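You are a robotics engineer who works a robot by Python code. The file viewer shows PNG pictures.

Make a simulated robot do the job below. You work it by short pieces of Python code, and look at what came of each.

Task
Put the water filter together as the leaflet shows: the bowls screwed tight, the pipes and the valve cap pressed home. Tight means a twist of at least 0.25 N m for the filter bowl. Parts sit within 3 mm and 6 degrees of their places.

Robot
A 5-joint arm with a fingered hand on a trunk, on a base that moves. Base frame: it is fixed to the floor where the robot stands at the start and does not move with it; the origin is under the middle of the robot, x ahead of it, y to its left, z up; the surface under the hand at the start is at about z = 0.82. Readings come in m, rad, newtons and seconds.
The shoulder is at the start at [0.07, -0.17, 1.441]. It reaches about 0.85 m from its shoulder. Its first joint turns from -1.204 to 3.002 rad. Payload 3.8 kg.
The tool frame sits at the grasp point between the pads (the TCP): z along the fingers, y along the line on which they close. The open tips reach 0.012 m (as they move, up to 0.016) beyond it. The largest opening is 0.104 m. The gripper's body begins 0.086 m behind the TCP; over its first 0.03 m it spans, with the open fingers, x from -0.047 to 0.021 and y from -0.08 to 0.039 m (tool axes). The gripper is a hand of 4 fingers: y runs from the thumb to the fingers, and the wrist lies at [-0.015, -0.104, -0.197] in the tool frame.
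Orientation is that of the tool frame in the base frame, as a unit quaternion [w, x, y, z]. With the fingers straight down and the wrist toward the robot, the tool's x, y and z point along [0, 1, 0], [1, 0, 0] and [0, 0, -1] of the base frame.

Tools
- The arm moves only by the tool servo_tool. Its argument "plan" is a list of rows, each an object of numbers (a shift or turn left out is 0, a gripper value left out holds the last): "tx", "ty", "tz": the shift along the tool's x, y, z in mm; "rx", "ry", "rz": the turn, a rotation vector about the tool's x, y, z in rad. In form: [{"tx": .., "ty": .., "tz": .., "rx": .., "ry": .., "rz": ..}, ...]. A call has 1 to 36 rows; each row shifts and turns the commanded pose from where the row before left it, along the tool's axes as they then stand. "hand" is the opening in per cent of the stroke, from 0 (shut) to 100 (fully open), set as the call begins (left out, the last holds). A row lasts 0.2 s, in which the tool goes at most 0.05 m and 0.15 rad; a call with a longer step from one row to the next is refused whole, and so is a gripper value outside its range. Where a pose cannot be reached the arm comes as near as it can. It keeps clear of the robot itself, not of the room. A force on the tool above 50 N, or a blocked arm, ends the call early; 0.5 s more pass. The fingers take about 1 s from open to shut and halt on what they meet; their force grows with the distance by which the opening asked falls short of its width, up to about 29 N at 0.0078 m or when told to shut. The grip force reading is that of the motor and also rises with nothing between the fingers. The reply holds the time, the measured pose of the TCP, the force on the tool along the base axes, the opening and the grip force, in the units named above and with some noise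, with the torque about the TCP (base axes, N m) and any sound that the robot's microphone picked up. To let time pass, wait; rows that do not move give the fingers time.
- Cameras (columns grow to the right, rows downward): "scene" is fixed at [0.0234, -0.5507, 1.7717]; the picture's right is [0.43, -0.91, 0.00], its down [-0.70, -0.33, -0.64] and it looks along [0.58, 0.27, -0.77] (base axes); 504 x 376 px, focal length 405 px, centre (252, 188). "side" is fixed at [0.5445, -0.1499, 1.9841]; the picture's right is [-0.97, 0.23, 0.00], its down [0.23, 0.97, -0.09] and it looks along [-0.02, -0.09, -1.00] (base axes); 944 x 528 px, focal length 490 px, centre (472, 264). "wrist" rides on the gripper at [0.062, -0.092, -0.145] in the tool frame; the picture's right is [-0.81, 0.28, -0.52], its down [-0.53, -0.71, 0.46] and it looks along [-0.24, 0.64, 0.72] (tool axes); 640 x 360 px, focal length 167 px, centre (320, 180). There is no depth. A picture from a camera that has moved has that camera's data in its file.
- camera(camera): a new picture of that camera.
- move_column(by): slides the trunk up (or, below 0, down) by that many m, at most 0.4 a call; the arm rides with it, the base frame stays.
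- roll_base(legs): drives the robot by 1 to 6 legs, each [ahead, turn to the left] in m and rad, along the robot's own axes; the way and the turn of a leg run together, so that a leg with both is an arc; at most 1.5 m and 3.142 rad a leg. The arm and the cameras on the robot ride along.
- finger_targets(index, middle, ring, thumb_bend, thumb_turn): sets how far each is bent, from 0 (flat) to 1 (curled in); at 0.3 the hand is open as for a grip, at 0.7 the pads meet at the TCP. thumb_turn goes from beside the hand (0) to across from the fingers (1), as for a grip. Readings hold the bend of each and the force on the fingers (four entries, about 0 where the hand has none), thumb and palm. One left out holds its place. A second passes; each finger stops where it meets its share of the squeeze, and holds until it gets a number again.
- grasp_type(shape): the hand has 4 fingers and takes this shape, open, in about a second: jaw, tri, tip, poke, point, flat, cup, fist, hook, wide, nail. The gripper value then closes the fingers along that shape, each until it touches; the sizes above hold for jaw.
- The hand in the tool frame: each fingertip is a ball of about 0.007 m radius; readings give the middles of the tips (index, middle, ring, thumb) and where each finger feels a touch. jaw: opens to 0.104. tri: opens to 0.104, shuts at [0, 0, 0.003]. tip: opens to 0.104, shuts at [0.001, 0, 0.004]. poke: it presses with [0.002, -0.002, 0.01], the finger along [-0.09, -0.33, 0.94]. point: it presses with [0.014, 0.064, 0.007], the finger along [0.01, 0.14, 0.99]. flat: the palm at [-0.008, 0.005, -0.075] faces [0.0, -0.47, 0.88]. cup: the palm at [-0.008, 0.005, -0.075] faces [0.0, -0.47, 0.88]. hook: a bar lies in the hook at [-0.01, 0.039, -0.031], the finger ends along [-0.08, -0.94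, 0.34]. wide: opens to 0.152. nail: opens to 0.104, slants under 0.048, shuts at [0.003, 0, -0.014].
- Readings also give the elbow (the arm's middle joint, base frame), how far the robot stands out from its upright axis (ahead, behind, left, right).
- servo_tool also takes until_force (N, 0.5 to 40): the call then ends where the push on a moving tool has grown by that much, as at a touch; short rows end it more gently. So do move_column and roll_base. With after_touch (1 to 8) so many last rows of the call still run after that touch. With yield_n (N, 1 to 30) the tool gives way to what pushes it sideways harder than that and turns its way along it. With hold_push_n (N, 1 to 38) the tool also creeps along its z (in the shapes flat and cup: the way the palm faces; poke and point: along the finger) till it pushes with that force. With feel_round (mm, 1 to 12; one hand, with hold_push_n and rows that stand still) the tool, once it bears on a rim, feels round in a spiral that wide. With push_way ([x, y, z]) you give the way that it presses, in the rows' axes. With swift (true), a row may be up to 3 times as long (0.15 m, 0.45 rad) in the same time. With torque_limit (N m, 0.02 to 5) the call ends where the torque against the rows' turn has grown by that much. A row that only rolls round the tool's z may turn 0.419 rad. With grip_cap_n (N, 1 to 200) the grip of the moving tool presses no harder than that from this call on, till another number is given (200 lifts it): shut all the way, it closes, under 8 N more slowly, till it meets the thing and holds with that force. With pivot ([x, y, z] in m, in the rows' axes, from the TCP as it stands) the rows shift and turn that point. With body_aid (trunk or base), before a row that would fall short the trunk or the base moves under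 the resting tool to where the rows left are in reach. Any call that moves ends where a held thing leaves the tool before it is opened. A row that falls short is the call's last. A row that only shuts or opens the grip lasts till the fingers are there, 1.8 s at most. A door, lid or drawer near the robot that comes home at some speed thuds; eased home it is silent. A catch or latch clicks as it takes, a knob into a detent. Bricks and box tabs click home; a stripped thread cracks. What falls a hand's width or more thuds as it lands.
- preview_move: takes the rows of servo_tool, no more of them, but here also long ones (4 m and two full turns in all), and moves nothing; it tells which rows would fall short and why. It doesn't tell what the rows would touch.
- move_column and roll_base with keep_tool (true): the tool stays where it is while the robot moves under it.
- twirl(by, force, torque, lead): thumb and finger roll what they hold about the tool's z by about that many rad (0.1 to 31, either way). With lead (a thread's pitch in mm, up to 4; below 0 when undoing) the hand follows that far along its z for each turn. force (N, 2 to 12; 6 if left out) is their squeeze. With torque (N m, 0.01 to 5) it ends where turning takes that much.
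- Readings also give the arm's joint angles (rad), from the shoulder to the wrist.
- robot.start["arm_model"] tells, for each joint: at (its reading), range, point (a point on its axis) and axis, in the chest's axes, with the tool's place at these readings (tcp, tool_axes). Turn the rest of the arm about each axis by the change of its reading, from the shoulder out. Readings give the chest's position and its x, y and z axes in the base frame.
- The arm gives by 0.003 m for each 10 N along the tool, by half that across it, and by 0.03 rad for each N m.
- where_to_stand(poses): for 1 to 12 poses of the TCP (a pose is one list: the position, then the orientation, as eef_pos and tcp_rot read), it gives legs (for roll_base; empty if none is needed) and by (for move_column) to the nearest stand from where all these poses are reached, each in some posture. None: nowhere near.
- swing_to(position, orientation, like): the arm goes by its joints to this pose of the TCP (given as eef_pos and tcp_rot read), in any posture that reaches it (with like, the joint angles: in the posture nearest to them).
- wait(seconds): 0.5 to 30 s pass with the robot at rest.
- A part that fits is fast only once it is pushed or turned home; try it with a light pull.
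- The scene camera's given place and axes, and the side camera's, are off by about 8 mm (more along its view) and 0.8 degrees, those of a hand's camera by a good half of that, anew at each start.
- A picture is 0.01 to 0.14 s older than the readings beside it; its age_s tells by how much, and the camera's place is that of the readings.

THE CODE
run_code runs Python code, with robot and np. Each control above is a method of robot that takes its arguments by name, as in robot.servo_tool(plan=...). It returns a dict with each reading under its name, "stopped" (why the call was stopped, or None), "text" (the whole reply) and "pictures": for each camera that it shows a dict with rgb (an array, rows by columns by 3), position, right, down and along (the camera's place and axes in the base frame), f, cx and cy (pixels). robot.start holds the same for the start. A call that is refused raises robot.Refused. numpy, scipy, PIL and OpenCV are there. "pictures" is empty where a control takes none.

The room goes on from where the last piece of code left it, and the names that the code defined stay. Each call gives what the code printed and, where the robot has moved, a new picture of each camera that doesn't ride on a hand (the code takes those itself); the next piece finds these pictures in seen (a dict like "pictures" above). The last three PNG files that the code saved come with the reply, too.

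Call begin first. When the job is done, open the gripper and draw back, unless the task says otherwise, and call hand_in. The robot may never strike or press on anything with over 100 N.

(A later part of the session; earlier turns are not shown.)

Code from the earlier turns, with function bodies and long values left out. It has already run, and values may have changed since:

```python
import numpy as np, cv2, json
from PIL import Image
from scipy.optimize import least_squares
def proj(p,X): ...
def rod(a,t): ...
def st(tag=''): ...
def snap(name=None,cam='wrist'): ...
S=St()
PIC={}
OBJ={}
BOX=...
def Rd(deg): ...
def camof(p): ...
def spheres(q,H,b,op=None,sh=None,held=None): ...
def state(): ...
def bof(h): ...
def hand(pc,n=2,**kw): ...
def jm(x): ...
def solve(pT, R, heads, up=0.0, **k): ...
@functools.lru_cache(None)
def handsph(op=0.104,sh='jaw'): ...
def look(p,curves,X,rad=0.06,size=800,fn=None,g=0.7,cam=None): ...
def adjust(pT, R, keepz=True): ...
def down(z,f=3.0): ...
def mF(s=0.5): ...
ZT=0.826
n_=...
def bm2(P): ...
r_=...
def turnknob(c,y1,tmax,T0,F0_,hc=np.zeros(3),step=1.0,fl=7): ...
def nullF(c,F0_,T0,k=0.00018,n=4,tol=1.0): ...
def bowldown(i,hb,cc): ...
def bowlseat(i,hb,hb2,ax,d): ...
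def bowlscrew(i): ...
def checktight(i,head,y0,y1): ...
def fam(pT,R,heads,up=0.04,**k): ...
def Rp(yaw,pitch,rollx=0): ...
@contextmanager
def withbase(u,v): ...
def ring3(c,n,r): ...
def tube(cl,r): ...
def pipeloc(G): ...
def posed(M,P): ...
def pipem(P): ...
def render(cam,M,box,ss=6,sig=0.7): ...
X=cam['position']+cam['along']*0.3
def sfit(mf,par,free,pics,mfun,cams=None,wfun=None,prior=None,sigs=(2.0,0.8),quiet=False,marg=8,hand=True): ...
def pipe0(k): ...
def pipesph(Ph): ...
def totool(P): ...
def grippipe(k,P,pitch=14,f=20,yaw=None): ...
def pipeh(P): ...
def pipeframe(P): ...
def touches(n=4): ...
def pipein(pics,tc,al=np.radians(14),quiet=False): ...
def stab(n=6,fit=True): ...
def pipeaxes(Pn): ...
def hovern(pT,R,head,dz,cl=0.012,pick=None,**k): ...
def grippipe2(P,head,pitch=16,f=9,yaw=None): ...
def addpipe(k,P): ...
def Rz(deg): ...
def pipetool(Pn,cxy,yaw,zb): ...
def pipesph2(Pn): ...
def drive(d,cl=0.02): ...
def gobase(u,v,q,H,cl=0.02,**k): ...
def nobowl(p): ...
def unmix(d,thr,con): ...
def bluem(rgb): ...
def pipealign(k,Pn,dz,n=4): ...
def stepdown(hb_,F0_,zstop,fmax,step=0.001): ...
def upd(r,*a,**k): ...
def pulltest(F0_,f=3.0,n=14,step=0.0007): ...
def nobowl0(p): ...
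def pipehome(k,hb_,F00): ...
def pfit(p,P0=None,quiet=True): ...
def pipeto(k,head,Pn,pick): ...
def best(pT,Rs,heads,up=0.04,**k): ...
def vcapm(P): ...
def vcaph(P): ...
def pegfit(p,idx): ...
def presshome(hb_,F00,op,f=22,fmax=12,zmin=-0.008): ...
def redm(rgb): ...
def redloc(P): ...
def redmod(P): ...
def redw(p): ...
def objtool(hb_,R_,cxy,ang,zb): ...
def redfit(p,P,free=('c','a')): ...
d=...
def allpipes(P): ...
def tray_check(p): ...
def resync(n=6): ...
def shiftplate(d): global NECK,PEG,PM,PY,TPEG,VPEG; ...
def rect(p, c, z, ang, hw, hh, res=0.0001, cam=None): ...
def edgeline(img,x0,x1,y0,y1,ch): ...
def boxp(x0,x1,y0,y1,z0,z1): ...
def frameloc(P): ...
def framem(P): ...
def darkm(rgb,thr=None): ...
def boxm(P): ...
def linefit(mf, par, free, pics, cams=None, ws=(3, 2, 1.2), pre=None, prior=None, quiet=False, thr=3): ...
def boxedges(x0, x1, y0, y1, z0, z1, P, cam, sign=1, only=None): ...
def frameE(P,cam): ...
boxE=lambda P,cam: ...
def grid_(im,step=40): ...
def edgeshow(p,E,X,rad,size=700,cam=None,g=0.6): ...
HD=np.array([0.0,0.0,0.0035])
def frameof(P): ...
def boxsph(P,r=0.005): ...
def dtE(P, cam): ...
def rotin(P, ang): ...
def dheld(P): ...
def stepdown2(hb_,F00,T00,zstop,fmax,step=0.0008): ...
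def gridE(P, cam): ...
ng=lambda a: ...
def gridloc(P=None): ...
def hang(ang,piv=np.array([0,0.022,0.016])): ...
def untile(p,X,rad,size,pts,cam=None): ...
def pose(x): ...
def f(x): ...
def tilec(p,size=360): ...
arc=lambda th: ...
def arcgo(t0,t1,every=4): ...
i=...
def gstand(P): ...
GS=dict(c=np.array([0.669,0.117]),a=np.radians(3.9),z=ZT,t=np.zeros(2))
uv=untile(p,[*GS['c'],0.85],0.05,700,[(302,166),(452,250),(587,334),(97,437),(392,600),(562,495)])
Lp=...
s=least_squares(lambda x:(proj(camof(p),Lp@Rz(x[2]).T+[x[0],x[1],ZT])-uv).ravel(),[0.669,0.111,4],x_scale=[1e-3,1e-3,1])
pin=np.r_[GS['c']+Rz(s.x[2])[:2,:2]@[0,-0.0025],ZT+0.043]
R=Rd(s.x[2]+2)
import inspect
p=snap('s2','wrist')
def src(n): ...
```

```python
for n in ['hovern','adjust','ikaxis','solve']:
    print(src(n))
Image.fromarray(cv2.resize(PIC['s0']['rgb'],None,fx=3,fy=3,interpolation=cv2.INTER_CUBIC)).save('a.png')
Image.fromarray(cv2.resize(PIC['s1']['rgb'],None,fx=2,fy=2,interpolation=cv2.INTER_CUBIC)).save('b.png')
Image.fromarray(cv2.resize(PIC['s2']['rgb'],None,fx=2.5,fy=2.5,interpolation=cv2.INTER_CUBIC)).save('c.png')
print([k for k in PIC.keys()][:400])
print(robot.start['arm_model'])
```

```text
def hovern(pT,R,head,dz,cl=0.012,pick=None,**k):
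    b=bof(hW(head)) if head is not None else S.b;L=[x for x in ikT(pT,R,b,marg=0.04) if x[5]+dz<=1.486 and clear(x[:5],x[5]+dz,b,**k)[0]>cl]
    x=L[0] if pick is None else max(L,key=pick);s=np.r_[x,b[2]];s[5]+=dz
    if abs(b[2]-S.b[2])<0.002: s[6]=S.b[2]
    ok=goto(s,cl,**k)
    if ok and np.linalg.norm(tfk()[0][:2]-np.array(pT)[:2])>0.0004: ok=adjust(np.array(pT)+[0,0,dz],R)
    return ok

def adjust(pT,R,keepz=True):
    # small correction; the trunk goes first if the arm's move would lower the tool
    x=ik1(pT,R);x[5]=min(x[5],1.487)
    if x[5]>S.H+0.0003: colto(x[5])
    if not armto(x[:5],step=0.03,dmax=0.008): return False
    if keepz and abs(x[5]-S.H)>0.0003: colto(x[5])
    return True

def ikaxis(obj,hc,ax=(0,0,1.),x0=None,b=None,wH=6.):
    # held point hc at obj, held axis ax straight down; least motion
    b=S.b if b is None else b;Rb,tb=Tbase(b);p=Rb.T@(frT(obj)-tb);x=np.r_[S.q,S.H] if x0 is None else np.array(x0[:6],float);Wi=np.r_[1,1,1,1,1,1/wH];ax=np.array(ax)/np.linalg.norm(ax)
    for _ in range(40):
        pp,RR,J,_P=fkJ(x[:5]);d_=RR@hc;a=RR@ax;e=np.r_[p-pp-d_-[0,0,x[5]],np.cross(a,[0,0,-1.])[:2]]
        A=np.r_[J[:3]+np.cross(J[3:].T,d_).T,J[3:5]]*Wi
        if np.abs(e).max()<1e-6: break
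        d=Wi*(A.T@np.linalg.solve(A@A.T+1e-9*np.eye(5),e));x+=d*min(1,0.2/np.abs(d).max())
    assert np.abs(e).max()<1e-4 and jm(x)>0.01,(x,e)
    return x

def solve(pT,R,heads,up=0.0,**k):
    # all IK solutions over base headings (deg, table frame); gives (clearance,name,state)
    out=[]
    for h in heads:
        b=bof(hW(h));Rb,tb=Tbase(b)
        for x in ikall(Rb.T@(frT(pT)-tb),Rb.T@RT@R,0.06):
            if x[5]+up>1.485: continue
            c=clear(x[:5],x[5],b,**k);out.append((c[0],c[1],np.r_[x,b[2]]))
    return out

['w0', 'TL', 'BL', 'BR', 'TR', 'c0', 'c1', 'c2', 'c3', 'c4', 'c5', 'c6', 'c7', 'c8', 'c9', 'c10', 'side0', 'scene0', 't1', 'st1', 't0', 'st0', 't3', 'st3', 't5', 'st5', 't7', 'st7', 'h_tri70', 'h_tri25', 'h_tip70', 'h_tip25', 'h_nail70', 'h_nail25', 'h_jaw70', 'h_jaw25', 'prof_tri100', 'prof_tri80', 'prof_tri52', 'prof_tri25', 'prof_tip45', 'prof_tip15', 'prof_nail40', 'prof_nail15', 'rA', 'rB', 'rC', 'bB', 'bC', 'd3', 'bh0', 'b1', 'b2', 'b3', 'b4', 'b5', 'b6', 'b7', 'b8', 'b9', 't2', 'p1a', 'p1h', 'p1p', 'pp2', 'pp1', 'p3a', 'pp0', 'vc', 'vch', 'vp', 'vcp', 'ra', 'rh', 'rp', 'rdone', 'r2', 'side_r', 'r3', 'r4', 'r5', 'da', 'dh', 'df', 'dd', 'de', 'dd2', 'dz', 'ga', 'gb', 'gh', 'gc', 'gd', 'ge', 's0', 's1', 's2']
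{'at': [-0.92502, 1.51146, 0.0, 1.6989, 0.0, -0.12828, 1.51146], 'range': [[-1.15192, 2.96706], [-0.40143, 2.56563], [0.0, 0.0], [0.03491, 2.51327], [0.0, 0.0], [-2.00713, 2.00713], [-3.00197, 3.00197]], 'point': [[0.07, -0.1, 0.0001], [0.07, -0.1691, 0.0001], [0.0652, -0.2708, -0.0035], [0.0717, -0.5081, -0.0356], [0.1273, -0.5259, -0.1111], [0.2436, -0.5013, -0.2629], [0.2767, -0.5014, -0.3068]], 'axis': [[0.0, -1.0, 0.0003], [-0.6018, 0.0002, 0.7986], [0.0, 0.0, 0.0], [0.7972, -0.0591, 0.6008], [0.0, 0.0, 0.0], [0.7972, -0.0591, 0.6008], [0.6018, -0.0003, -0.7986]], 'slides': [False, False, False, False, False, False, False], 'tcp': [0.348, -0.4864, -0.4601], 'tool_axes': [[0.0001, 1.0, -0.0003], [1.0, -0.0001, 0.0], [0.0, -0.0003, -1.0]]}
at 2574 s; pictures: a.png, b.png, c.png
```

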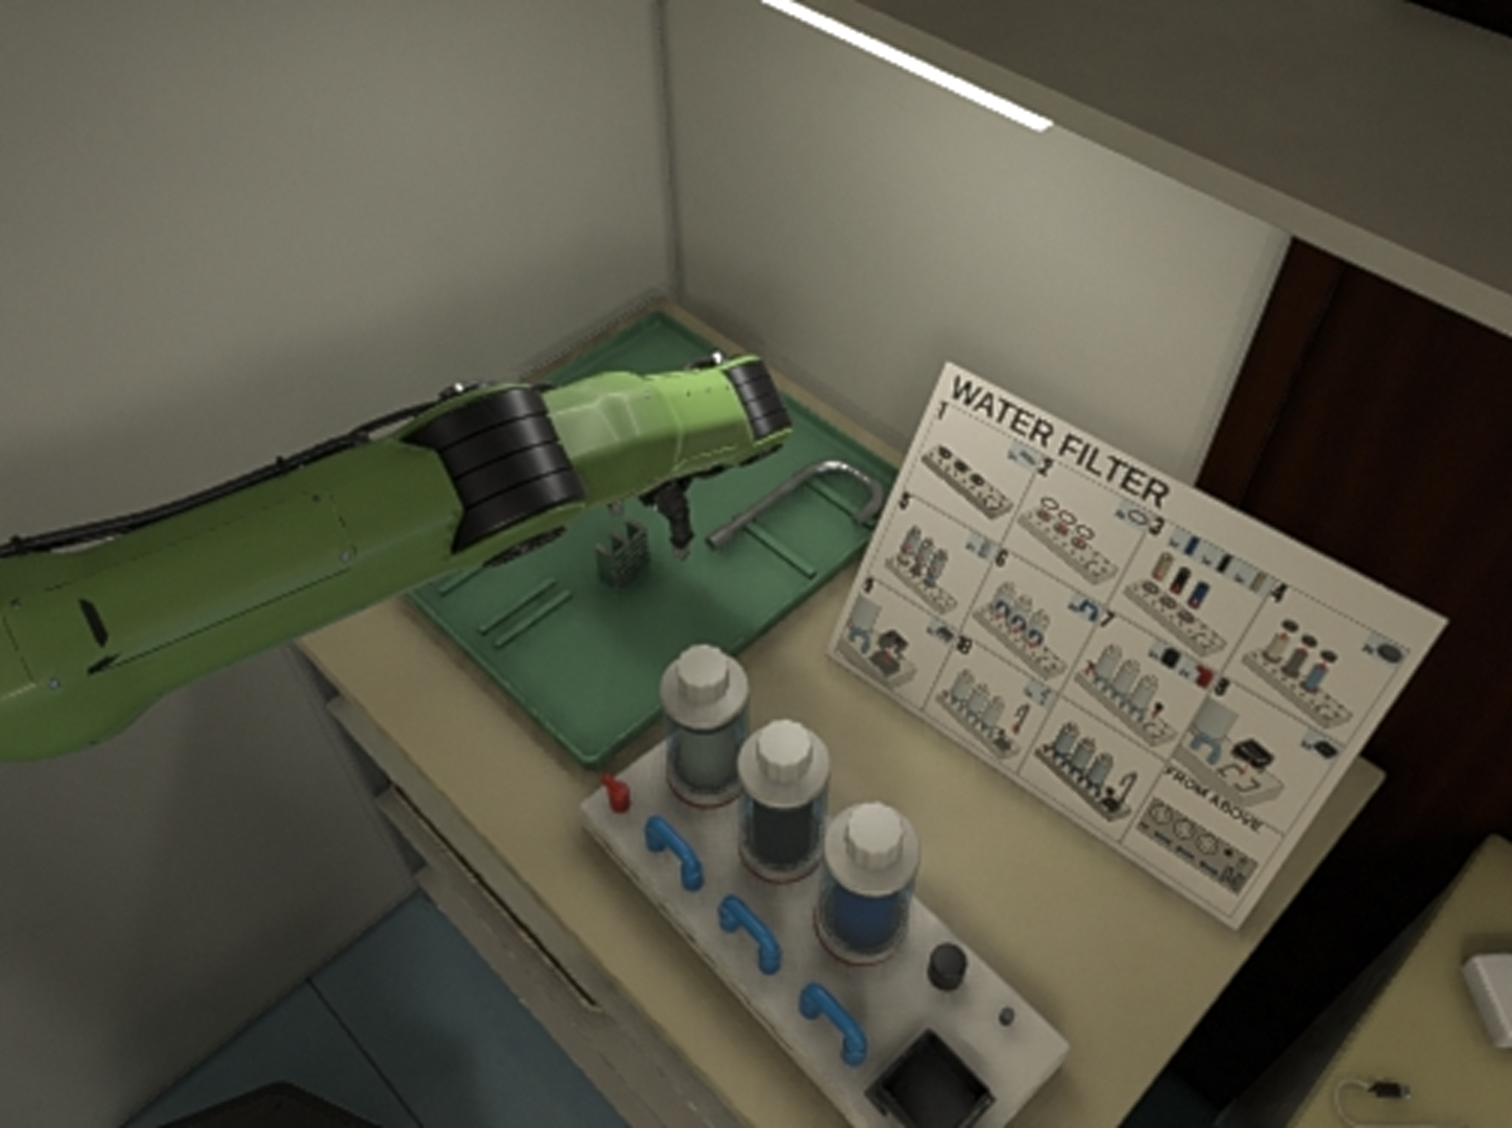

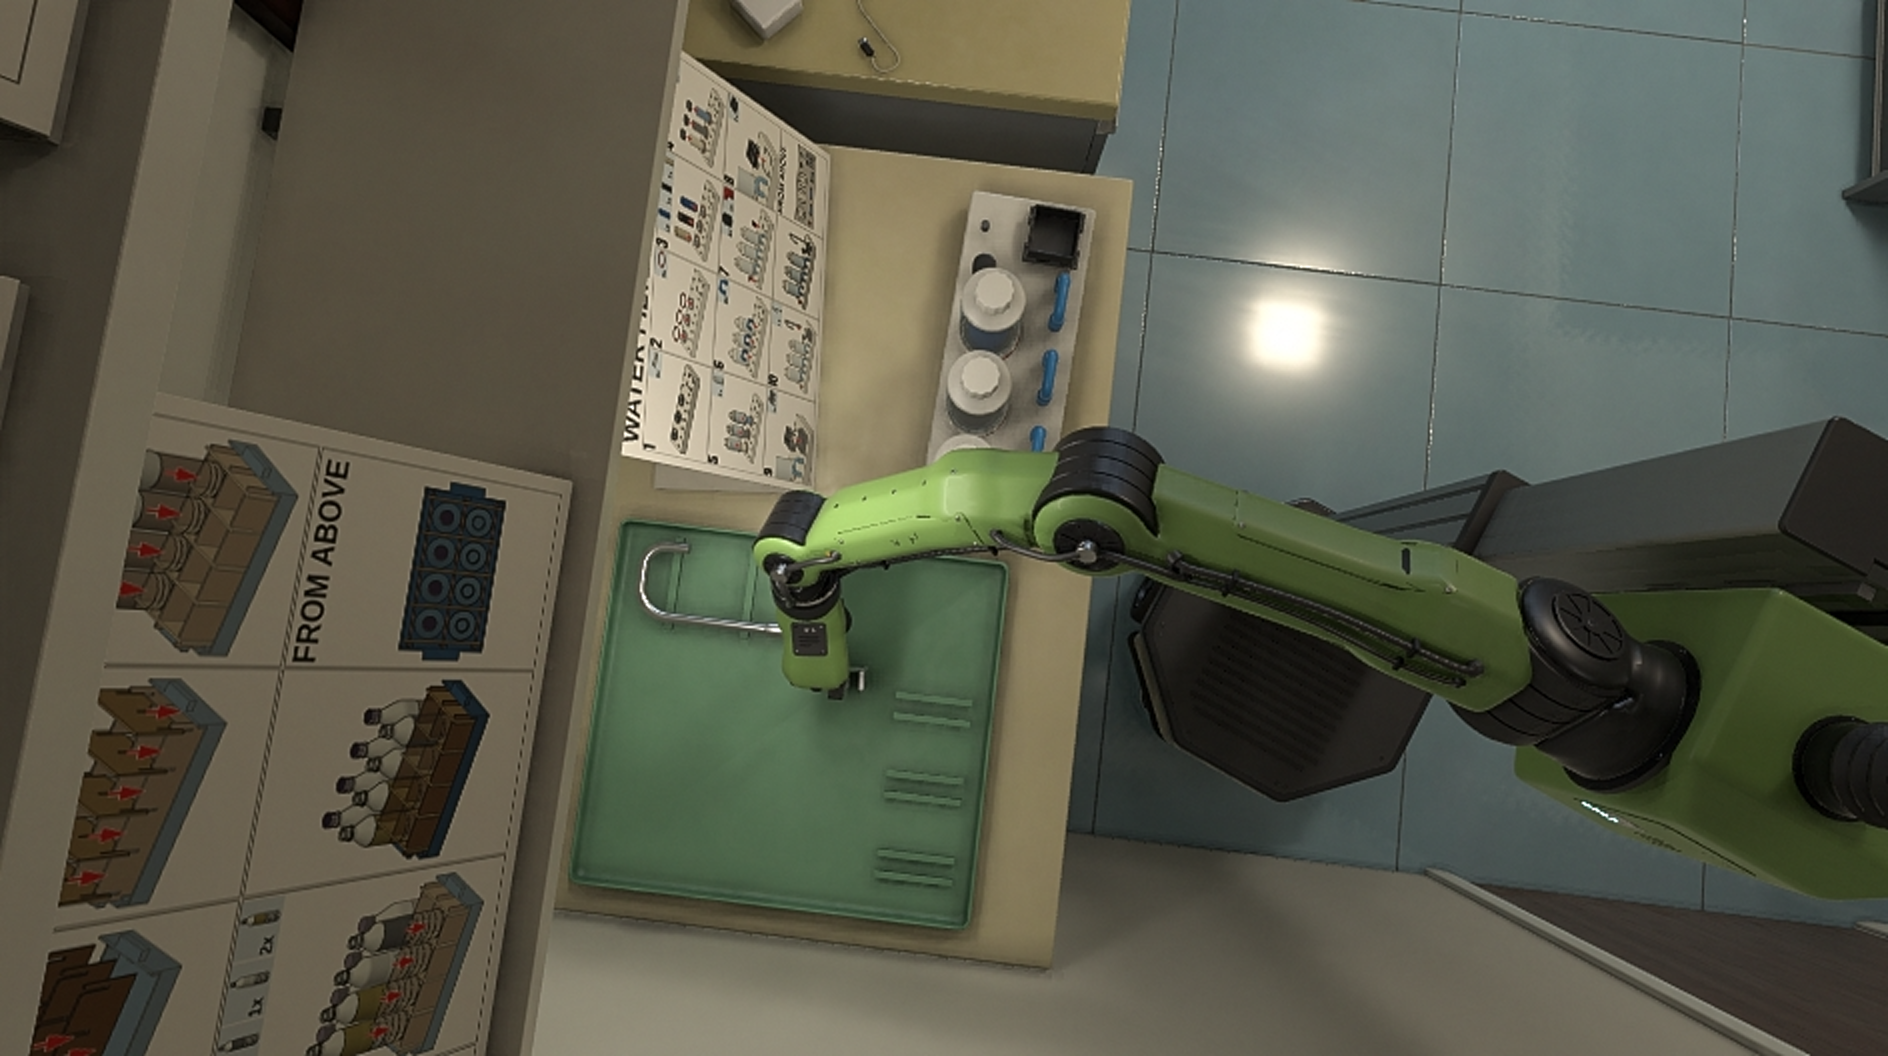

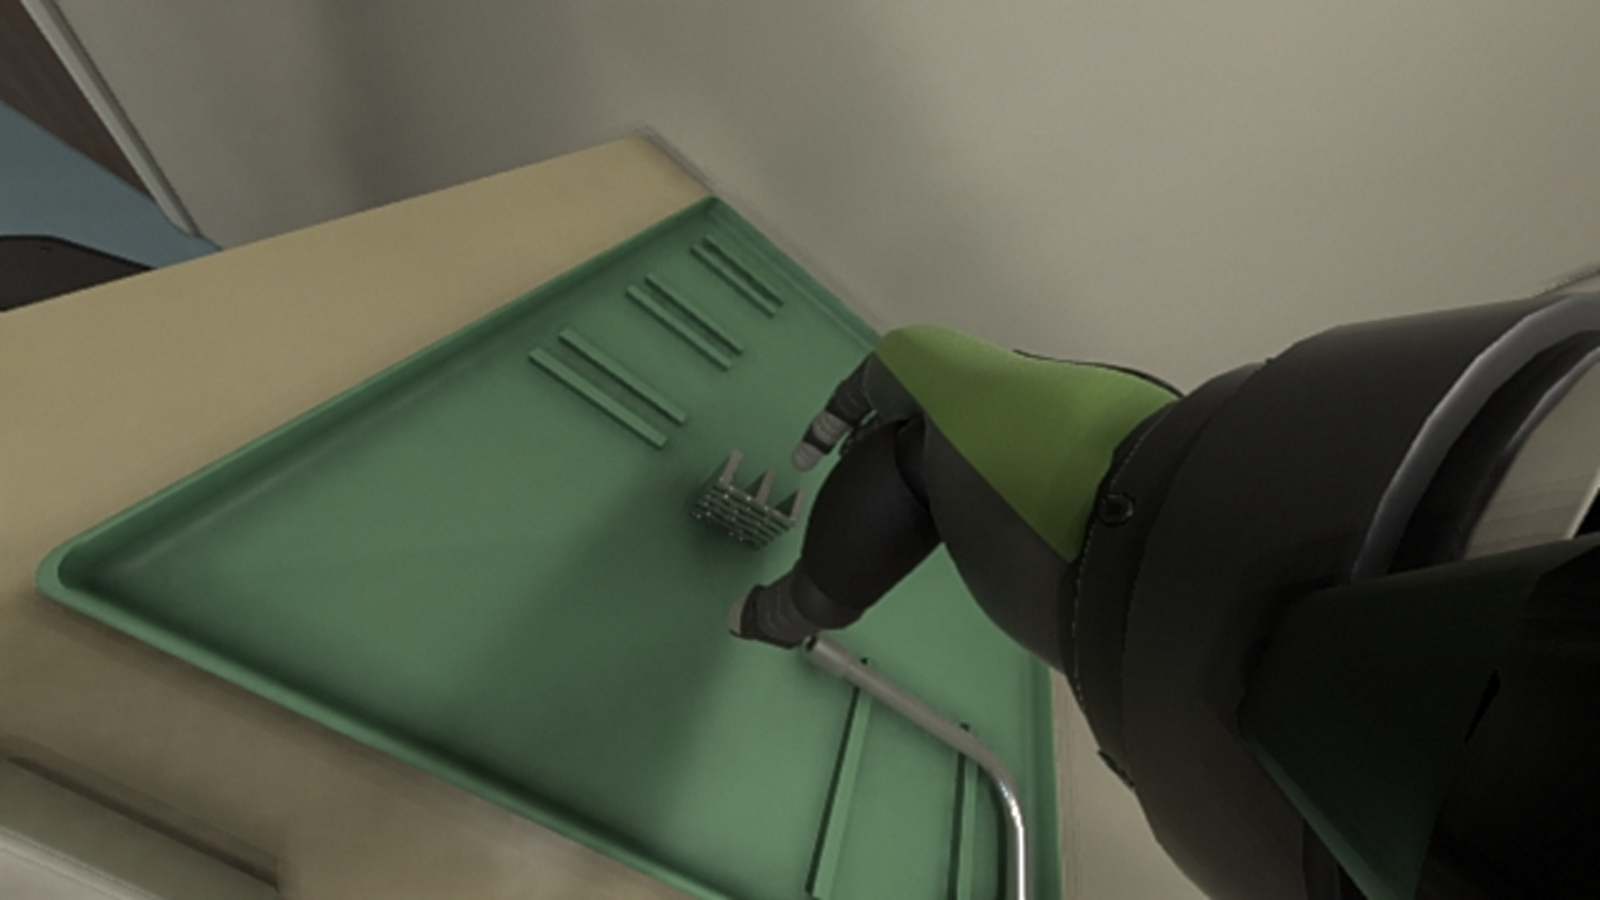

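```python
print(GS); print(OBJ['grid']); print(S.sh if hasattr(S,'sh') else None, S.op, HD)
gy=np.radians(5.0)
eu=np.array([np.cos(gy),np.sin(gy),0]);ev=np.array([-np.sin(gy),np.cos(gy),0])
pin=np.r_[GS['c'],ZT+0.034]-0.0025*ev
def Rtilt(yaw,t):
    # t>0: body leans to the tool's +x side
    R=Rd(yaw);return R@rod(np.array([0,1.,0]),-np.radians(t))
print(Rtilt(5,45).round(2))
import time
t0=time.time()
for t in (-60,-45,-30):
    R=Rtilt(5,t);print('tilt',t)
    fam(pin-R@HD,R,range(-20,85,8),0.05,op=0.066,sh='tip',skip=('grid',))
for t in (30,45,60):
    R=Rtilt(5,t);print('tilt',t)
    fam(np.r_[GS['c']+[0,0.02],ZT+0.0135]-R@HD,R,range(-20,85,8),0.05,op=0.066,sh='tip',skip=('grid',))
print(time.time()-t0)
```

```text
{'c': array([0.6688, 0.1111]), 'a': np.float64(0.08760599244131514), 'z': 0.826, 't': array([0., 0.])}
[np.float64(0.6688023390503726), np.float64(0.11110343800686254), 0.028, 0.82, 0.877]
tip 0.0709 [0.     0.     0.0035]
[[-0.06  1.    0.06]
 [ 0.7   0.09 -0.7 ]
 [-0.71  0.   -0.71]]
tilt -60
   head 44 [-0.39  1.73  1.6   0.13  2.9   1.01] jm 0.10 -0.0672 b0
   head 52 [-0.42  1.32  1.4   0.2   2.54  1.16] jm 0.46 -0.0633 b0
   head 60 [-0.36  1.05  1.04  0.42  2.32  1.28] jm 0.68 -0.0534 b0
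   head 68 [-0.24  0.9   0.57  0.71  2.22  1.34] jm 0.54 -0.0404 b0
   head 76 [-0.13  0.87  0.1   1.01  2.21  1.35] jm 0.06 -0.0318 b0
tilt -45
   head 44 [-0.58  1.93  1.62  0.02  2.91  1.06] jm 0.09 -0.023 b0k
   head 52 [-0.6   1.57  1.52 -0.    2.64  1.17] jm 0.36 -0.0227 b0k
   head 60 [-0.55  1.25  1.29  0.1   2.4   1.26] jm 0.60 -0.0179 b0k
   head 68 [-0.44  1.01  0.92  0.32  2.21  1.35] jm 0.71 -0.0076 b0k
   head 76 [-0.31  0.88  0.45  0.6   2.13  1.4 ] jm 0.42 -0.0066 b0
tilt -30
   head 52 [-0.82  1.84  1.56 -0.17  2.77  1.19] jm 0.23 0.0273 floor
   head 60 [-0.79  1.55  1.45 -0.15  2.57  1.25] jm 0.36 0.0273 floor
   head 68 [-0.71  1.25  1.25 -0.06  2.37  1.32] jm 0.44 0.0273 floor
   head 76 [-0.56  1.    0.89  0.14  2.18  1.4 ] jm 0.59 0.0273 floor
tilt 30
   head 68 [ 0.13  0.82  1.23 -1.41  0.79  1.3 ] jm 0.60 0.0068 floor
   head 76 [ 0.05  0.8   0.9  -1.12  0.95  1.38] jm 0.86 0.0068 floor
tilt 45
   head 76 [ 0.02  0.93  1.23 -1.59  0.77  1.26] jm 0.42 0.0068 floor
   head 84 [-0.04  0.88  0.88 -1.31  0.92  1.35] jm 0.70 0.0068 floor
tilt 60
   head 84 [-0.1   1.01  1.14 -1.69  0.74  1.24] jm 0.31 0.0069 floor
0.1858692169189453
at 2574 s; pictures: none, as the robot has not moved
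```

```python
for t in (-38,-35,-32):
    R=Rtilt(5,t);print('tilt',t)
    fam(pin-R@HD,R,range(60,85,4),0.05,op=0.072,sh='tip',skip=('grid','floor'))
for yw in (-25,-10,5,20,35,50):
    R=Rtilt(yw,55);print('yaw',yw)
    fam(np.r_[0.66,0.17,ZT+0.0135]-R@HD,R,range(60,85,8),0.05,op=0.072,sh='tip',skip=('grid','floor'))
print(BOX.keys());print(OBJ.keys())
```

```text
tilt -38
   head 60 [-0.66  1.38  1.38 -0.03  2.47  1.26] jm 0.49 0.0033 b0k
   head 64 [-0.62  1.23  1.25  0.04  2.36  1.3 ] jm 0.54 0.0059 b0k
   head 68 [-0.56  1.1   1.08  0.13  2.26  1.34] jm 0.59 0.01 b0k
   head 72 [-0.49  1.    0.88  0.25  2.18  1.38] jm 0.67 0.013 b0
   head 76 [-0.41  0.92  0.64  0.39  2.13  1.4 ] jm 0.61 0.013 b0
   head 80 [-0.34  0.87  0.4   0.53  2.1   1.42] jm 0.37 0.013 b0
   head 84 [-0.29  0.85  0.17  0.68  2.11  1.42] jm 0.14 0.013 b0
tilt -35
   head 60 [-0.71  1.44  1.41 -0.07  2.5   1.25] jm 0.45 0.0139 b0k
   head 64 [-0.67  1.29  1.3  -0.02  2.4   1.29] jm 0.49 0.0158 b0k
   head 68 [-0.61  1.15  1.15  0.06  2.29  1.33] jm 0.54 0.019 b0k
   head 72 [-0.54  1.03  0.96  0.16  2.21  1.37] jm 0.61 0.0225 b0
   head 76 [-0.46  0.94  0.73  0.29  2.14  1.4 ] jm 0.69 0.0225 b0
   head 80 [-0.39  0.88  0.49  0.44  2.1   1.42] jm 0.46 0.0225 b0
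   head 84 [-0.33  0.86  0.26  0.58  2.1   1.43] jm 0.22 0.0225 b0
tilt -32
   head 60 [-0.76  1.5   1.44 -0.12  2.54  1.25] jm 0.39 0.0251 b0k
   head 64 [-0.72  1.35  1.34 -0.08  2.44  1.29] jm 0.43 0.0263 b0k
   head 68 [-0.67  1.21  1.21 -0.01  2.34  1.33] jm 0.48 0.0286 b0k
   head 72 [-0.6   1.08  1.04  0.08  2.24  1.37] jm 0.55 0.0304 rail0
   head 76 [-0.52  0.98  0.83  0.2   2.16  1.4 ] jm 0.63 0.0304 rail0
   head 80 [-0.44  0.9   0.59  0.34  2.11  1.42] jm 0.55 0.0304 rail0
   head 84 [-0.37  0.86  0.35  0.48  2.09  1.43] jm 0.32 0.0304 rail0
yaw -25
yaw -10
   head 84 [ 0.2   1.06  1.06 -1.94  0.68  1.16] jm 0.06 0.0124 table
yaw 5
   head 84 [-0.01  0.99  1.17 -1.72  0.74  1.23] jm 0.28 0.0094 rail1
yaw 20
   head 76 [-0.02  1.08  1.59 -1.78  0.53  1.15] jm 0.22 0.005 rail1
   head 84 [-0.23  1.01  1.33 -1.54  0.78  1.26] jm 0.46 0.005 rail1
yaw 35
   head 68 [ 0.12  1.08  1.84 -1.75  0.21  1.07] jm 0.26 -0.003 plate
   head 76 [-0.27  1.12  1.66 -1.51  0.63  1.2 ] jm 0.50 0.0074 rimF
   head 84 [-0.48  1.1   1.48 -1.36  0.87  1.27] jm 0.65 0.0075 rimF
yaw 50
   head 60 [ 0.24  0.93  1.94 -1.58 -0.11  1.05] jm 0.43 -0.0335 plate
   head 68 [-0.22  1.14  1.84 -1.37  0.4   1.15] jm 0.64 0.0099 rimF
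   head 76 [-0.58  1.29  1.74 -1.25  0.84  1.21] jm 0.57 0.0099 rimF
   head 84 [-0.87  1.36  1.63 -1.18  1.19  1.26] jm 0.28 0.0099 rimF
dict_keys(['table', 'wallL', 'wallB', 'shelf', 'table2', 'plate', 'floor', 'rimF', 'rimB', 'rimL', 'rimR', 'rail0', 'rail1', 'rail2', 'rail3', 'rail4', 'rail5', 'frameL', 'frameR', 'dtray'])
dict_keys(['neck0', 'neck0:s', 'neck1', 'neck1:s', 'neck2', 'neck2:s', 'peg0', 'peg1', 'peg2', 'peg3', 'peg4', 'peg5', 'peg6', 'peg7', 'peg8', 'tap:0', 'tap:1', 'tap:2', 'tap:3', 'tap:4', 'tap:5', 'tap:6', 'tap:7', 'tap:8', 'tap:9', 'tap:10', 'tap:11', 'tap:12', 'tap:13', 'tap:b:0', 'tap:b:1', 'tap:b:2', 'tap:b:3', 'tap:b:4', 'tap:b:5', 'tap:c:0', 'tap:c:1', 'tap:c:2', 'tap:c:3', 'tap:c:4', 'oring2', 'oring1', 'oring0', 'b2', 'b2k', 'b1', 'b1k', 'b0', 'b0k', 'b0:c', 'b1:c', 'b2:c', 'vcap', 'red', 'pp2:0', 'pp2:1', 'pp2:2', 'pp2:3', 'pp2:4', 'pp1:0', 'pp1:1', 'pp1:2', 'pp1:3', 'pp1:4', 'pp0:0', 'pp0:1', 'pp0:2', 'pp0:3', 'pp0:4', 'grid'])
at 2574 s; pictures: none, as the robot has not moved
```

```python
res=[]
for h in (76,80):
  for u in (0.62,0.66,0.70,0.74):
    for v in (0.14,0.18,0.22,0.26):
      for yw in (5,15,25,35,45):
        R=Rtilt(yw,55)
        for c,nm,s in solve(np.r_[u,v,ZT+0.0135]-R@HD,R,[h],0.06,op=0.066,sh='tip',skip=('grid','floor')):
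            res.append((c,nm,h,u,v,yw,s[:6].round(2),round(jm(s),2)))
res.sort(key=lambda x:-x[0])
for r in res[:25]: print(r)
for k in ['rail0','rail1','rail2','rail3','rail4','rail5','rimF','rimL','floor']: print(k,BOX[k])
```

```text
(0.0124, 'table', 76, 0.62, 0.22, 45, array([-0.26,  1.14,  1.88, -1.58,  0.54,  1.16]), np.float64(0.42))
(0.0124, 'table', 76, 0.7, 0.14, 5, array([ 0.24,  1.15,  1.36, -1.9 ,  0.4 ,  1.06]), np.float64(0.1))
(0.0124, 'table', 76, 0.7, 0.14, 15, array([ 0.02,  1.08,  1.37, -1.66,  0.53,  1.16]), np.float64(0.34))
(0.0124, 'table', 76, 0.7, 0.14, 25, array([-0.14,  1.08,  1.42, -1.49,  0.59,  1.2 ]), np.float64(0.52))
(0.0124, 'table', 76, 0.7, 0.14, 35, array([-0.31,  1.12,  1.48, -1.32,  0.66,  1.22]), np.float64(0.69))
(0.0124, 'table', 76, 0.7, 0.18, 25, array([ 0.03,  1.09,  1.47, -1.62,  0.44,  1.14]), np.float64(0.39))
(0.0124, 'table', 76, 0.7, 0.18, 35, array([-0.15,  1.1 ,  1.51, -1.42,  0.52,  1.19]), np.float64(0.59))
(0.0124, 'table', 76, 0.7, 0.22, 35, array([ 0.05,  1.09,  1.54, -1.54,  0.34,  1.12]), np.float64(0.47))
(0.0124, 'table', 76, 0.74, 0.14, 15, array([ 0.15,  1.12,  1.24, -1.59,  0.41,  1.12]), np.float64(0.41))
(0.0124, 'table', 76, 0.74, 0.14, 25, array([-0.03,  1.09,  1.27, -1.38,  0.49,  1.19]), np.float64(0.62))
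(0.0124, 'table', 76, 0.74, 0.14, 35, array([-0.19,  1.11,  1.31, -1.2 ,  0.56,  1.22]), np.float64(0.81))
(0.0124, 'table', 76, 0.74, 0.14, 45, array([-0.38,  1.18,  1.37, -1.03,  0.66,  1.23]), np.float64(0.77))
(0.0124, 'table', 76, 0.74, 0.18, 25, array([ 0.15,  1.11,  1.33, -1.53,  0.33,  1.11]), np.float64(0.48))
(0.0124, 'table', 76, 0.74, 0.18, 35, array([-0.04,  1.1 ,  1.34, -1.3 ,  0.42,  1.18]), np.float64(0.71))
(0.0124, 'table', 76, 0.74, 0.18, 45, array([-0.2 ,  1.13,  1.38, -1.1 ,  0.49,  1.21]), np.float64(0.9))
(0.0124, 'table', 76, 0.74, 0.22, 35, array([ 0.17,  1.1 ,  1.39, -1.44,  0.24,  1.11]), np.float64(0.57))
(0.0124, 'table', 76, 0.74, 0.22, 45, array([-0.03,  1.09,  1.39, -1.19,  0.33,  1.17]), np.float64(0.81))
(0.0124, 'table', 76, 0.74, 0.26, 45, array([ 0.19,  1.06,  1.4 , -1.31,  0.14,  1.11]), np.float64(0.69))
(0.0124, 'table', 80, 0.62, 0.22, 45, array([-0.42,  1.17,  1.8 , -1.51,  0.72,  1.2 ]), np.float64(0.5))
(0.0124, 'table', 80, 0.66, 0.18, 5, array([ 0.13,  1.09,  1.39, -1.95,  0.55,  1.12]), np.float64(0.06))
(0.0124, 'table', 80, 0.66, 0.18, 15, array([-0.04,  1.05,  1.44, -1.76,  0.62,  1.18]), np.float64(0.24))
(0.0124, 'table', 80, 0.7, 0.14, 5, array([ 0.07,  1.06,  1.16, -1.69,  0.61,  1.18]), np.float64(0.32))
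(0.0124, 'table', 80, 0.7, 0.14, 15, array([-0.08,  1.04,  1.23, -1.53,  0.66,  1.22]), np.float64(0.48))
(0.0124, 'table', 80, 0.7, 0.14, 25, array([-0.23,  1.06,  1.31, -1.39,  0.71,  1.25]), np.float64(0.62))
(0.0124, 'table', 80, 0.7, 0.14, 35, array([-0.41,  1.11,  1.39, -1.25,  0.78,  1.26]), np.float64(0.74))
rail0 ([np.float64(0.5200153401814303), np.float64(0.12308256208978902), 0.8], [np.float64(0.6081526484497897), np.float64(0.12998390671479743), 0.8335])
rail1 ([np.float64(0.5202935978621386), np.float64(0.14676734562024812), 0.8], [np.float64(0.6092024887242015), np.float64(0.1535712374365913), 0.8335])
rail2 ([np.float64(0.5250994362724516), np.float64(0.3035696220767686), 0.8], [np.float64(0.6124642887279212), np.float64(0.3098746489831139), 0.8335])
rail3 ([np.float64(0.52500833424196), np.float64(0.33058575777199745), 0.8], [np.float64(0.6126508682204985), np.float64(0.3368358657705408), 0.8335])
rail4 ([np.float64(0.5224038200009786), np.float64(0.21315884215754807), 0.8], [np.float64(0.6117937634390054), np.float64(0.21984057118892866), 0.8335])
rail5 ([np.float64(0.5225565327046456), np.float64(0.237797698037735), 0.8], [np.float64(0.6117798423990014), np.float64(0.24446500377213798), 0.8335])
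rimF ([0.485, -0.04, 0.8], [0.501, 0.38, 0.844])
rimL ([0.5, 0.373, 0.8], [0.965, 0.386, 0.844])
floor ([0.495, -0.05, 0.8], [0.965, 0.38, 0.8255])
at 2574 s; pictures: none, as the robot has not moved
```

```python
R0g=Rtilt(5,-34);p0g=pin-R0g@HD
L=solve(p0g,R0g,[76],0.05,op=0.072,sh='tip',skip=('grid','floor','table'));s=L[0][2];print(L)
X,r_,n_=spheres(s[:5],s[5],bof(s[6]),0.072,'tip')
def gdist(X):
    Y=X-np.r_[GS['c'],ZT+0.025];Y=np.c_[Y@eu,Y@ev,Y[:,2]];d=np.maximum(np.abs(Y)-[0.025,0.011,0.025],0);return np.linalg.norm(d,axis=1)
d=gdist(X)-r_;i=np.argsort(d)[:8];print([(n_[k] if n_ is not None else k,round(d[k],4)) for k in i])
R1g=Rtilt(25,56);p1g=np.r_[0.70,0.16,ZT+0.0135]-R1g@HD
L=solve(p1g,R1g,[76],0.05,op=0.05,sh='tip',skip=('grid','floor','table'));print(L);s1=L[0][2]
X,r_,n_=spheres(s1[:5],s1[5],bof(s1[6]),0.05,'tip');d=X[:,2]-r_-ZT;i=np.argsort(d)[:14];print([(n_[k],round(d[k],4)) for k in i])
```

```text
[(0.0258, 'b0', array([-0.481 ,  0.9533,  0.7633,  0.2614,  2.1455,  1.4024,  1.0053]))]
Traceback (most recent call last):
  File "code221", line 3, in <module>
    X,r_,n_=spheres(s[:5],s[5],bof(s[6]),0.072,'tip')
    ^^^^^^^
ValueError: too many values to unpack (expected 3)
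at 2574 s; pictures: none, as the robot has not moved
```

```python
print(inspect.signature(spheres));o=spheres(s[:5],s[5],bof(s[6]),0.072,'tip');print(type(o),np.shape(o) if not isinstance(o,tuple) else [np.shape(x) for x in o]);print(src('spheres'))
print(o[:5] if not isinstance(o,tuple) else [x[:5] for x in o])
```

```text
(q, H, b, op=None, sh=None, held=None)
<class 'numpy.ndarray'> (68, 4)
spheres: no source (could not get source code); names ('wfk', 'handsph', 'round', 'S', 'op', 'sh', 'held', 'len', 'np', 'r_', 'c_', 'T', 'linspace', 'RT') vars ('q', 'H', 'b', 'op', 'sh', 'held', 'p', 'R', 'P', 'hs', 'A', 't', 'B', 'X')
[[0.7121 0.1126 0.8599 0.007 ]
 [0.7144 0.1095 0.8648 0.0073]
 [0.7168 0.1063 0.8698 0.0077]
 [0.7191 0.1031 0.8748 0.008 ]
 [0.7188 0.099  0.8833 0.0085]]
at 2574 s; pictures: none, as the robot has not moved
```

```python
def gdist(X):
    Y=X-np.r_[GS['c'],ZT+0.025];Y=np.c_[Y@eu,Y@ev,Y[:,2]];d=np.maximum(np.abs(Y)-[0.025,0.011,0.025],0);return np.linalg.norm(d,axis=1)
for op in (0.072,0.05):
    X=spheres(s[:5],s[5],bof(s[6]),op,'tip');d=gdist(X[:,:3])-X[:,3];i=np.argsort(d)[:10];print([(k,round(d[k],4)) for k in i])
R1g=Rtilt(25,56);p1g=np.r_[0.70,0.16,ZT+0.0135]-R1g@HD
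L=solve(p1g,R1g,[76],0.05,op=0.05,sh='tip',skip=('grid','floor','table'));print(L);s1=L[0][2]
X=spheres(s1[:5],s1[5],bof(s1[6]),0.05,'tip');d=X[:,2]-X[:,3]-ZT;i=np.argsort(d)[:16];print([(k,round(d[k],4)) for k in i])
print(handsph(0.05,'tip').round(3))
```

```text
[(np.int64(27), np.float64(0.0112)), (np.int64(0), np.float64(0.0113)), (np.int64(28), np.float64(0.0118)), (np.int64(29), np.float64(0.0123)), (np.int64(30), np.float64(0.0129)), (np.int64(1), np.float64(0.013)), (np.int64(12), np.float64(0.0142)), (np.int64(31), np.float64(0.0142)), (np.int64(13), np.float64(0.0143)), (np.int64(14), np.float64(0.0144))]
[(np.int64(27), np.float64(0.0002)), (np.int64(0), np.float64(0.0003)), (np.int64(28), np.float64(0.002)), (np.int64(1), np.float64(0.0022)), (np.int64(29), np.float64(0.0038)), (np.int64(2), np.float64(0.0042)), (np.int64(30), np.float64(0.0057)), (np.int64(3), np.float64(0.0062)), (np.int64(4), np.float64(0.0083)), (np.int64(31), np.float64(0.0085))]
[(0.0216, 'rail5', array([-0.0628,  1.096 ,  1.4613, -1.569 ,  0.5104,  1.1659,  1.0053]))]
[(np.int64(0), np.float64(0.0064)), (np.int64(27), np.float64(0.0069)), (np.int64(1), np.float64(0.0094)), (np.int64(28), np.float64(0.0098)), (np.int64(2), np.float64(0.0124)), (np.int64(29), np.float64(0.0126)), (np.int64(3), np.float64(0.0155)), (np.int64(30), np.float64(0.0155)), (np.int64(31), np.float64(0.0183)), (np.int64(4), np.float64(0.0191)), (np.int64(51), np.float64(0.0226)), (np.int64(5), np.float64(0.0227)), (np.int64(32), np.float64(0.0229)), (np.int64(6), np.float64(0.0263)), (np.int64(33), np.float64(0.0274)), (np.int64(7), np.float64(0.0311))]
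[[ 0.     0.032  0.004  0.007]
 [ 0.     0.034 -0.002  0.007]
 [ 0.     0.037 -0.008  0.008]
 [ 0.     0.039 -0.014  0.008]
 [ 0.001  0.039 -0.023  0.008]
 [ 0.003  0.039 -0.033  0.009]
 [ 0.004  0.039 -0.042  0.01 ]
 [ 0.005  0.037 -0.053  0.01 ]
 [ 0.006  0.034 -0.064  0.01 ]
 [ 0.007  0.032 -0.074  0.011]
 [ 0.008  0.03  -0.085  0.011]
 [-0.01  -0.005 -0.049  0.007]
 [-0.01   0.    -0.033  0.008]
 [-0.011  0.01  -0.033  0.008]
 [-0.011  0.019 -0.034  0.009]
 [-0.012  0.029 -0.034  0.01 ]
 [-0.012  0.029 -0.051  0.01 ]
 [-0.012  0.03  -0.068  0.01 ]
 [-0.012  0.03  -0.085  0.011]
 [-0.026 -0.005 -0.057  0.007]
 [-0.028  0.    -0.041  0.008]
 [-0.03   0.01  -0.041  0.008]
 [-0.031  0.019 -0.042  0.009]
 [-0.033  0.029 -0.042  0.01 ]
 [-0.033  0.029 -0.056  0.01 ]
 [-0.033  0.03  -0.071  0.01 ]
 [-0.033  0.03  -0.085  0.011]
 [ 0.    -0.032  0.003  0.007]
 [ 0.    -0.035 -0.003  0.007]
 [ 0.    -0.037 -0.008  0.008]
 [ 0.    -0.039 -0.014  0.008]
 [ 0.    -0.041 -0.02   0.008]
 [ 0.    -0.042 -0.029  0.009]
 [ 0.    -0.042 -0.038  0.01 ]
 [ 0.    -0.043 -0.048  0.01 ]
 [ 0.    -0.043 -0.057  0.011]
 [ 0.    -0.037 -0.069  0.015]
 [-0.003 -0.032 -0.09   0.016]
 [-0.028  0.02  -0.093  0.02 ]
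 [-0.027  0.004 -0.101  0.022]
 [-0.027 -0.012 -0.109  0.023]
 [-0.026 -0.029 -0.117  0.024]
 [-0.025 -0.045 -0.125  0.026]
 [ 0.002  0.02  -0.093  0.02 ]
 [ 0.001  0.004 -0.101  0.022]
 [ 0.    -0.012 -0.109  0.023]
 [-0.001 -0.029 -0.117  0.024]
 [-0.001 -0.045 -0.125  0.026]
 [-0.015 -0.07  -0.152  0.038]
 [-0.015 -0.087 -0.174  0.045]
 [-0.015 -0.104 -0.197  0.052]
 [ 0.064 -0.097 -0.152  0.025]
 [ 0.045 -0.11  -0.175  0.02 ]
 [ 0.02  -0.08  -0.165  0.02 ]]
at 2574 s; pictures: none, as the robot has not moved
```

```python
OBJ['grid']=[GS['c'][0],GS['c'][1],0.028,0.82,0.877]
ok=hovern(p0g,R0g,76,0.05,cl=0.012);print(ok);st()
p=snap('g1')
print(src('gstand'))
```

```text
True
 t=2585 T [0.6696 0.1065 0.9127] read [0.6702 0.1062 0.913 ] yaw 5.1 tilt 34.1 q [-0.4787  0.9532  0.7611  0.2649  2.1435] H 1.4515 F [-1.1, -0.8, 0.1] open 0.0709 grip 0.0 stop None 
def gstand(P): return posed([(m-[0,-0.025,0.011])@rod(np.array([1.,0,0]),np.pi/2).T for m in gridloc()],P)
at 2585 s; pictures: scene, side
```

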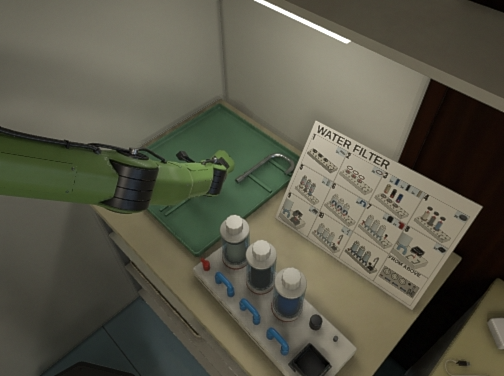

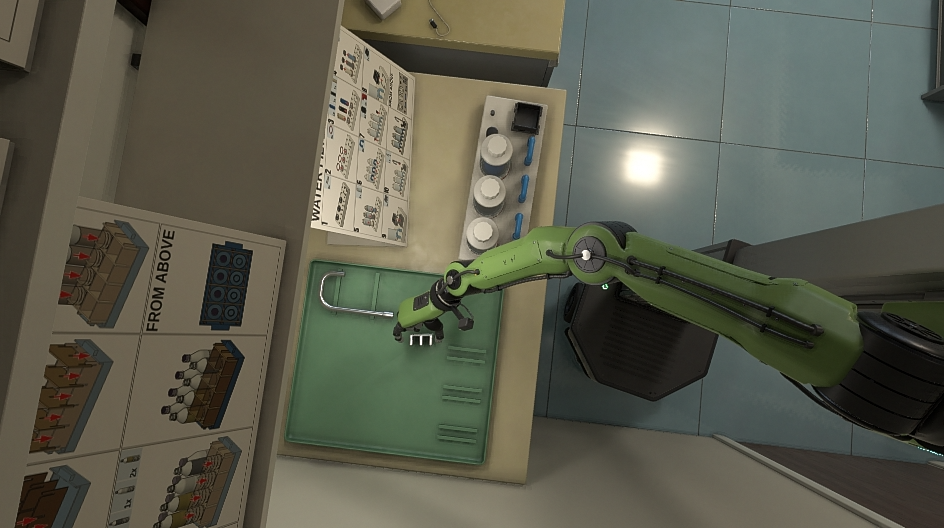

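```python
def boxedges(m):
    m=np.array(m);E=[]
    for i in range(8):
        for j in range(i+1,8):
            if bin(i^j).count('1')==1: E.append(np.array([m[i],m[j]]))
    return E
G=gstand(GS);print(np.shape(G[0]),G[0].round(4))
cur=[e for m in G[6:] for e in boxedges(m)]
a=look(PIC['g1'],cur,np.r_[GS['c'],ZT+0.025],0.07,800);b=look(PIC['g1'],[],np.r_[GS['c'],ZT+0.025],0.07,800)
Image.fromarray(np.hstack([a,b])).save('a.png')
```

```text
(8, 3) [[0.6446 0.1004 0.826 ]
 [0.6449 0.098  0.826 ]
 [0.6446 0.1004 0.8316]
 [0.6449 0.098  0.8316]
 [0.6945 0.1048 0.826 ]
 [0.6947 0.1023 0.826 ]
 [0.6945 0.1048 0.8316]
 [0.6947 0.1023 0.8316]]
at 2585 s; pictures: a.png
```

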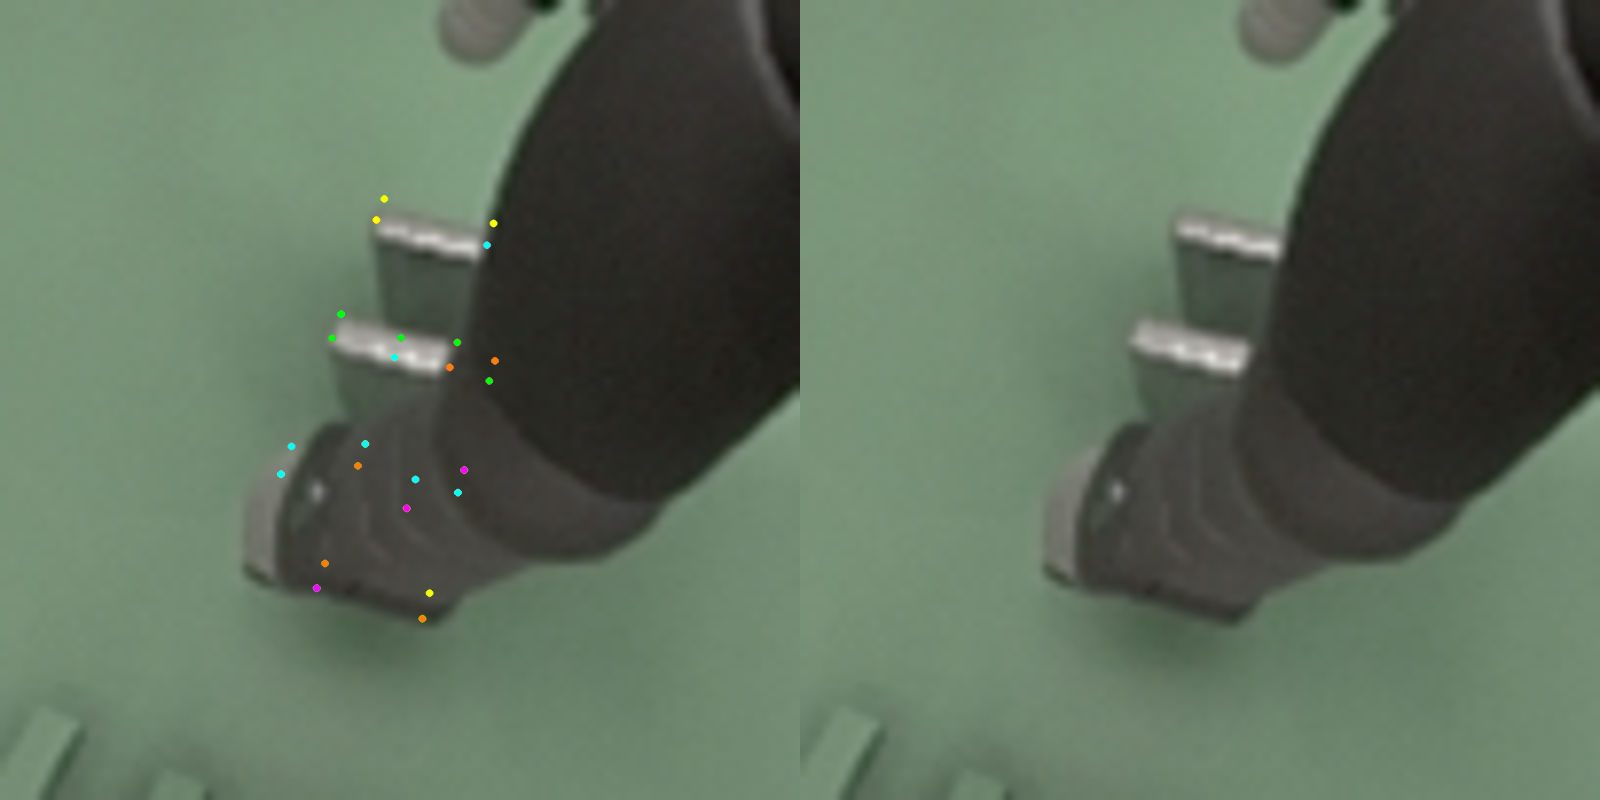

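```python
adjust(p0g+[-0.0008,0,0.05],R0g)
r=down(p0g[2],2.5);st();F0=mF(0.8);print(F0)
hand(56,3);print(mF()-F0)
hand(0,8,grip_cap_n=3);st();print(mF()-F0);print(touches())
p=snap('g2');Image.fromarray(look(p,[],np.r_[GS['c'],ZT+0.025],0.08,800)).save('a.png')
```

```text
t=2590 T [0.6681 0.1068 0.8629] read [0.6677 0.1073 0.8633] yaw 5.0 tilt 34.0 q [-0.4803  0.9516  0.7657  0.2599  2.1426] H 1.4028 F [-0.2, 0.6, -0.1] open 0.0709 grip 0.0 stop None 
[ 0.0569 -0.0759 -0.15  ]
[-0.1169  0.1613 -0.15  ]
 t=2595 T [0.6681 0.1068 0.8629] read [0.6675 0.1072 0.863 ] yaw 5.0 tilt 34.0 q [-0.4803  0.9516  0.7657  0.2599  2.1426] H 1.4028 F [-0.2, -0.5, 0.3] open 0.0461 grip 3.0 stop None ['mean force: [0.07, -0.06, 0.0]', 'touch: [[0.0, 0.0248, 0.0042], -, -, [-0.0004, -0.0258, 0.0029]]', "joints allow a turn about the tool's z of: [0.0, -0.175]"]
[-0.0825 -0.3857  0.35  ]
[array([0.    , 0.0248, 0.0039]), None, None, array([ 0.0001, -0.0251,  0.0029])]
at 2600 s; pictures: scene, side, a.png
```

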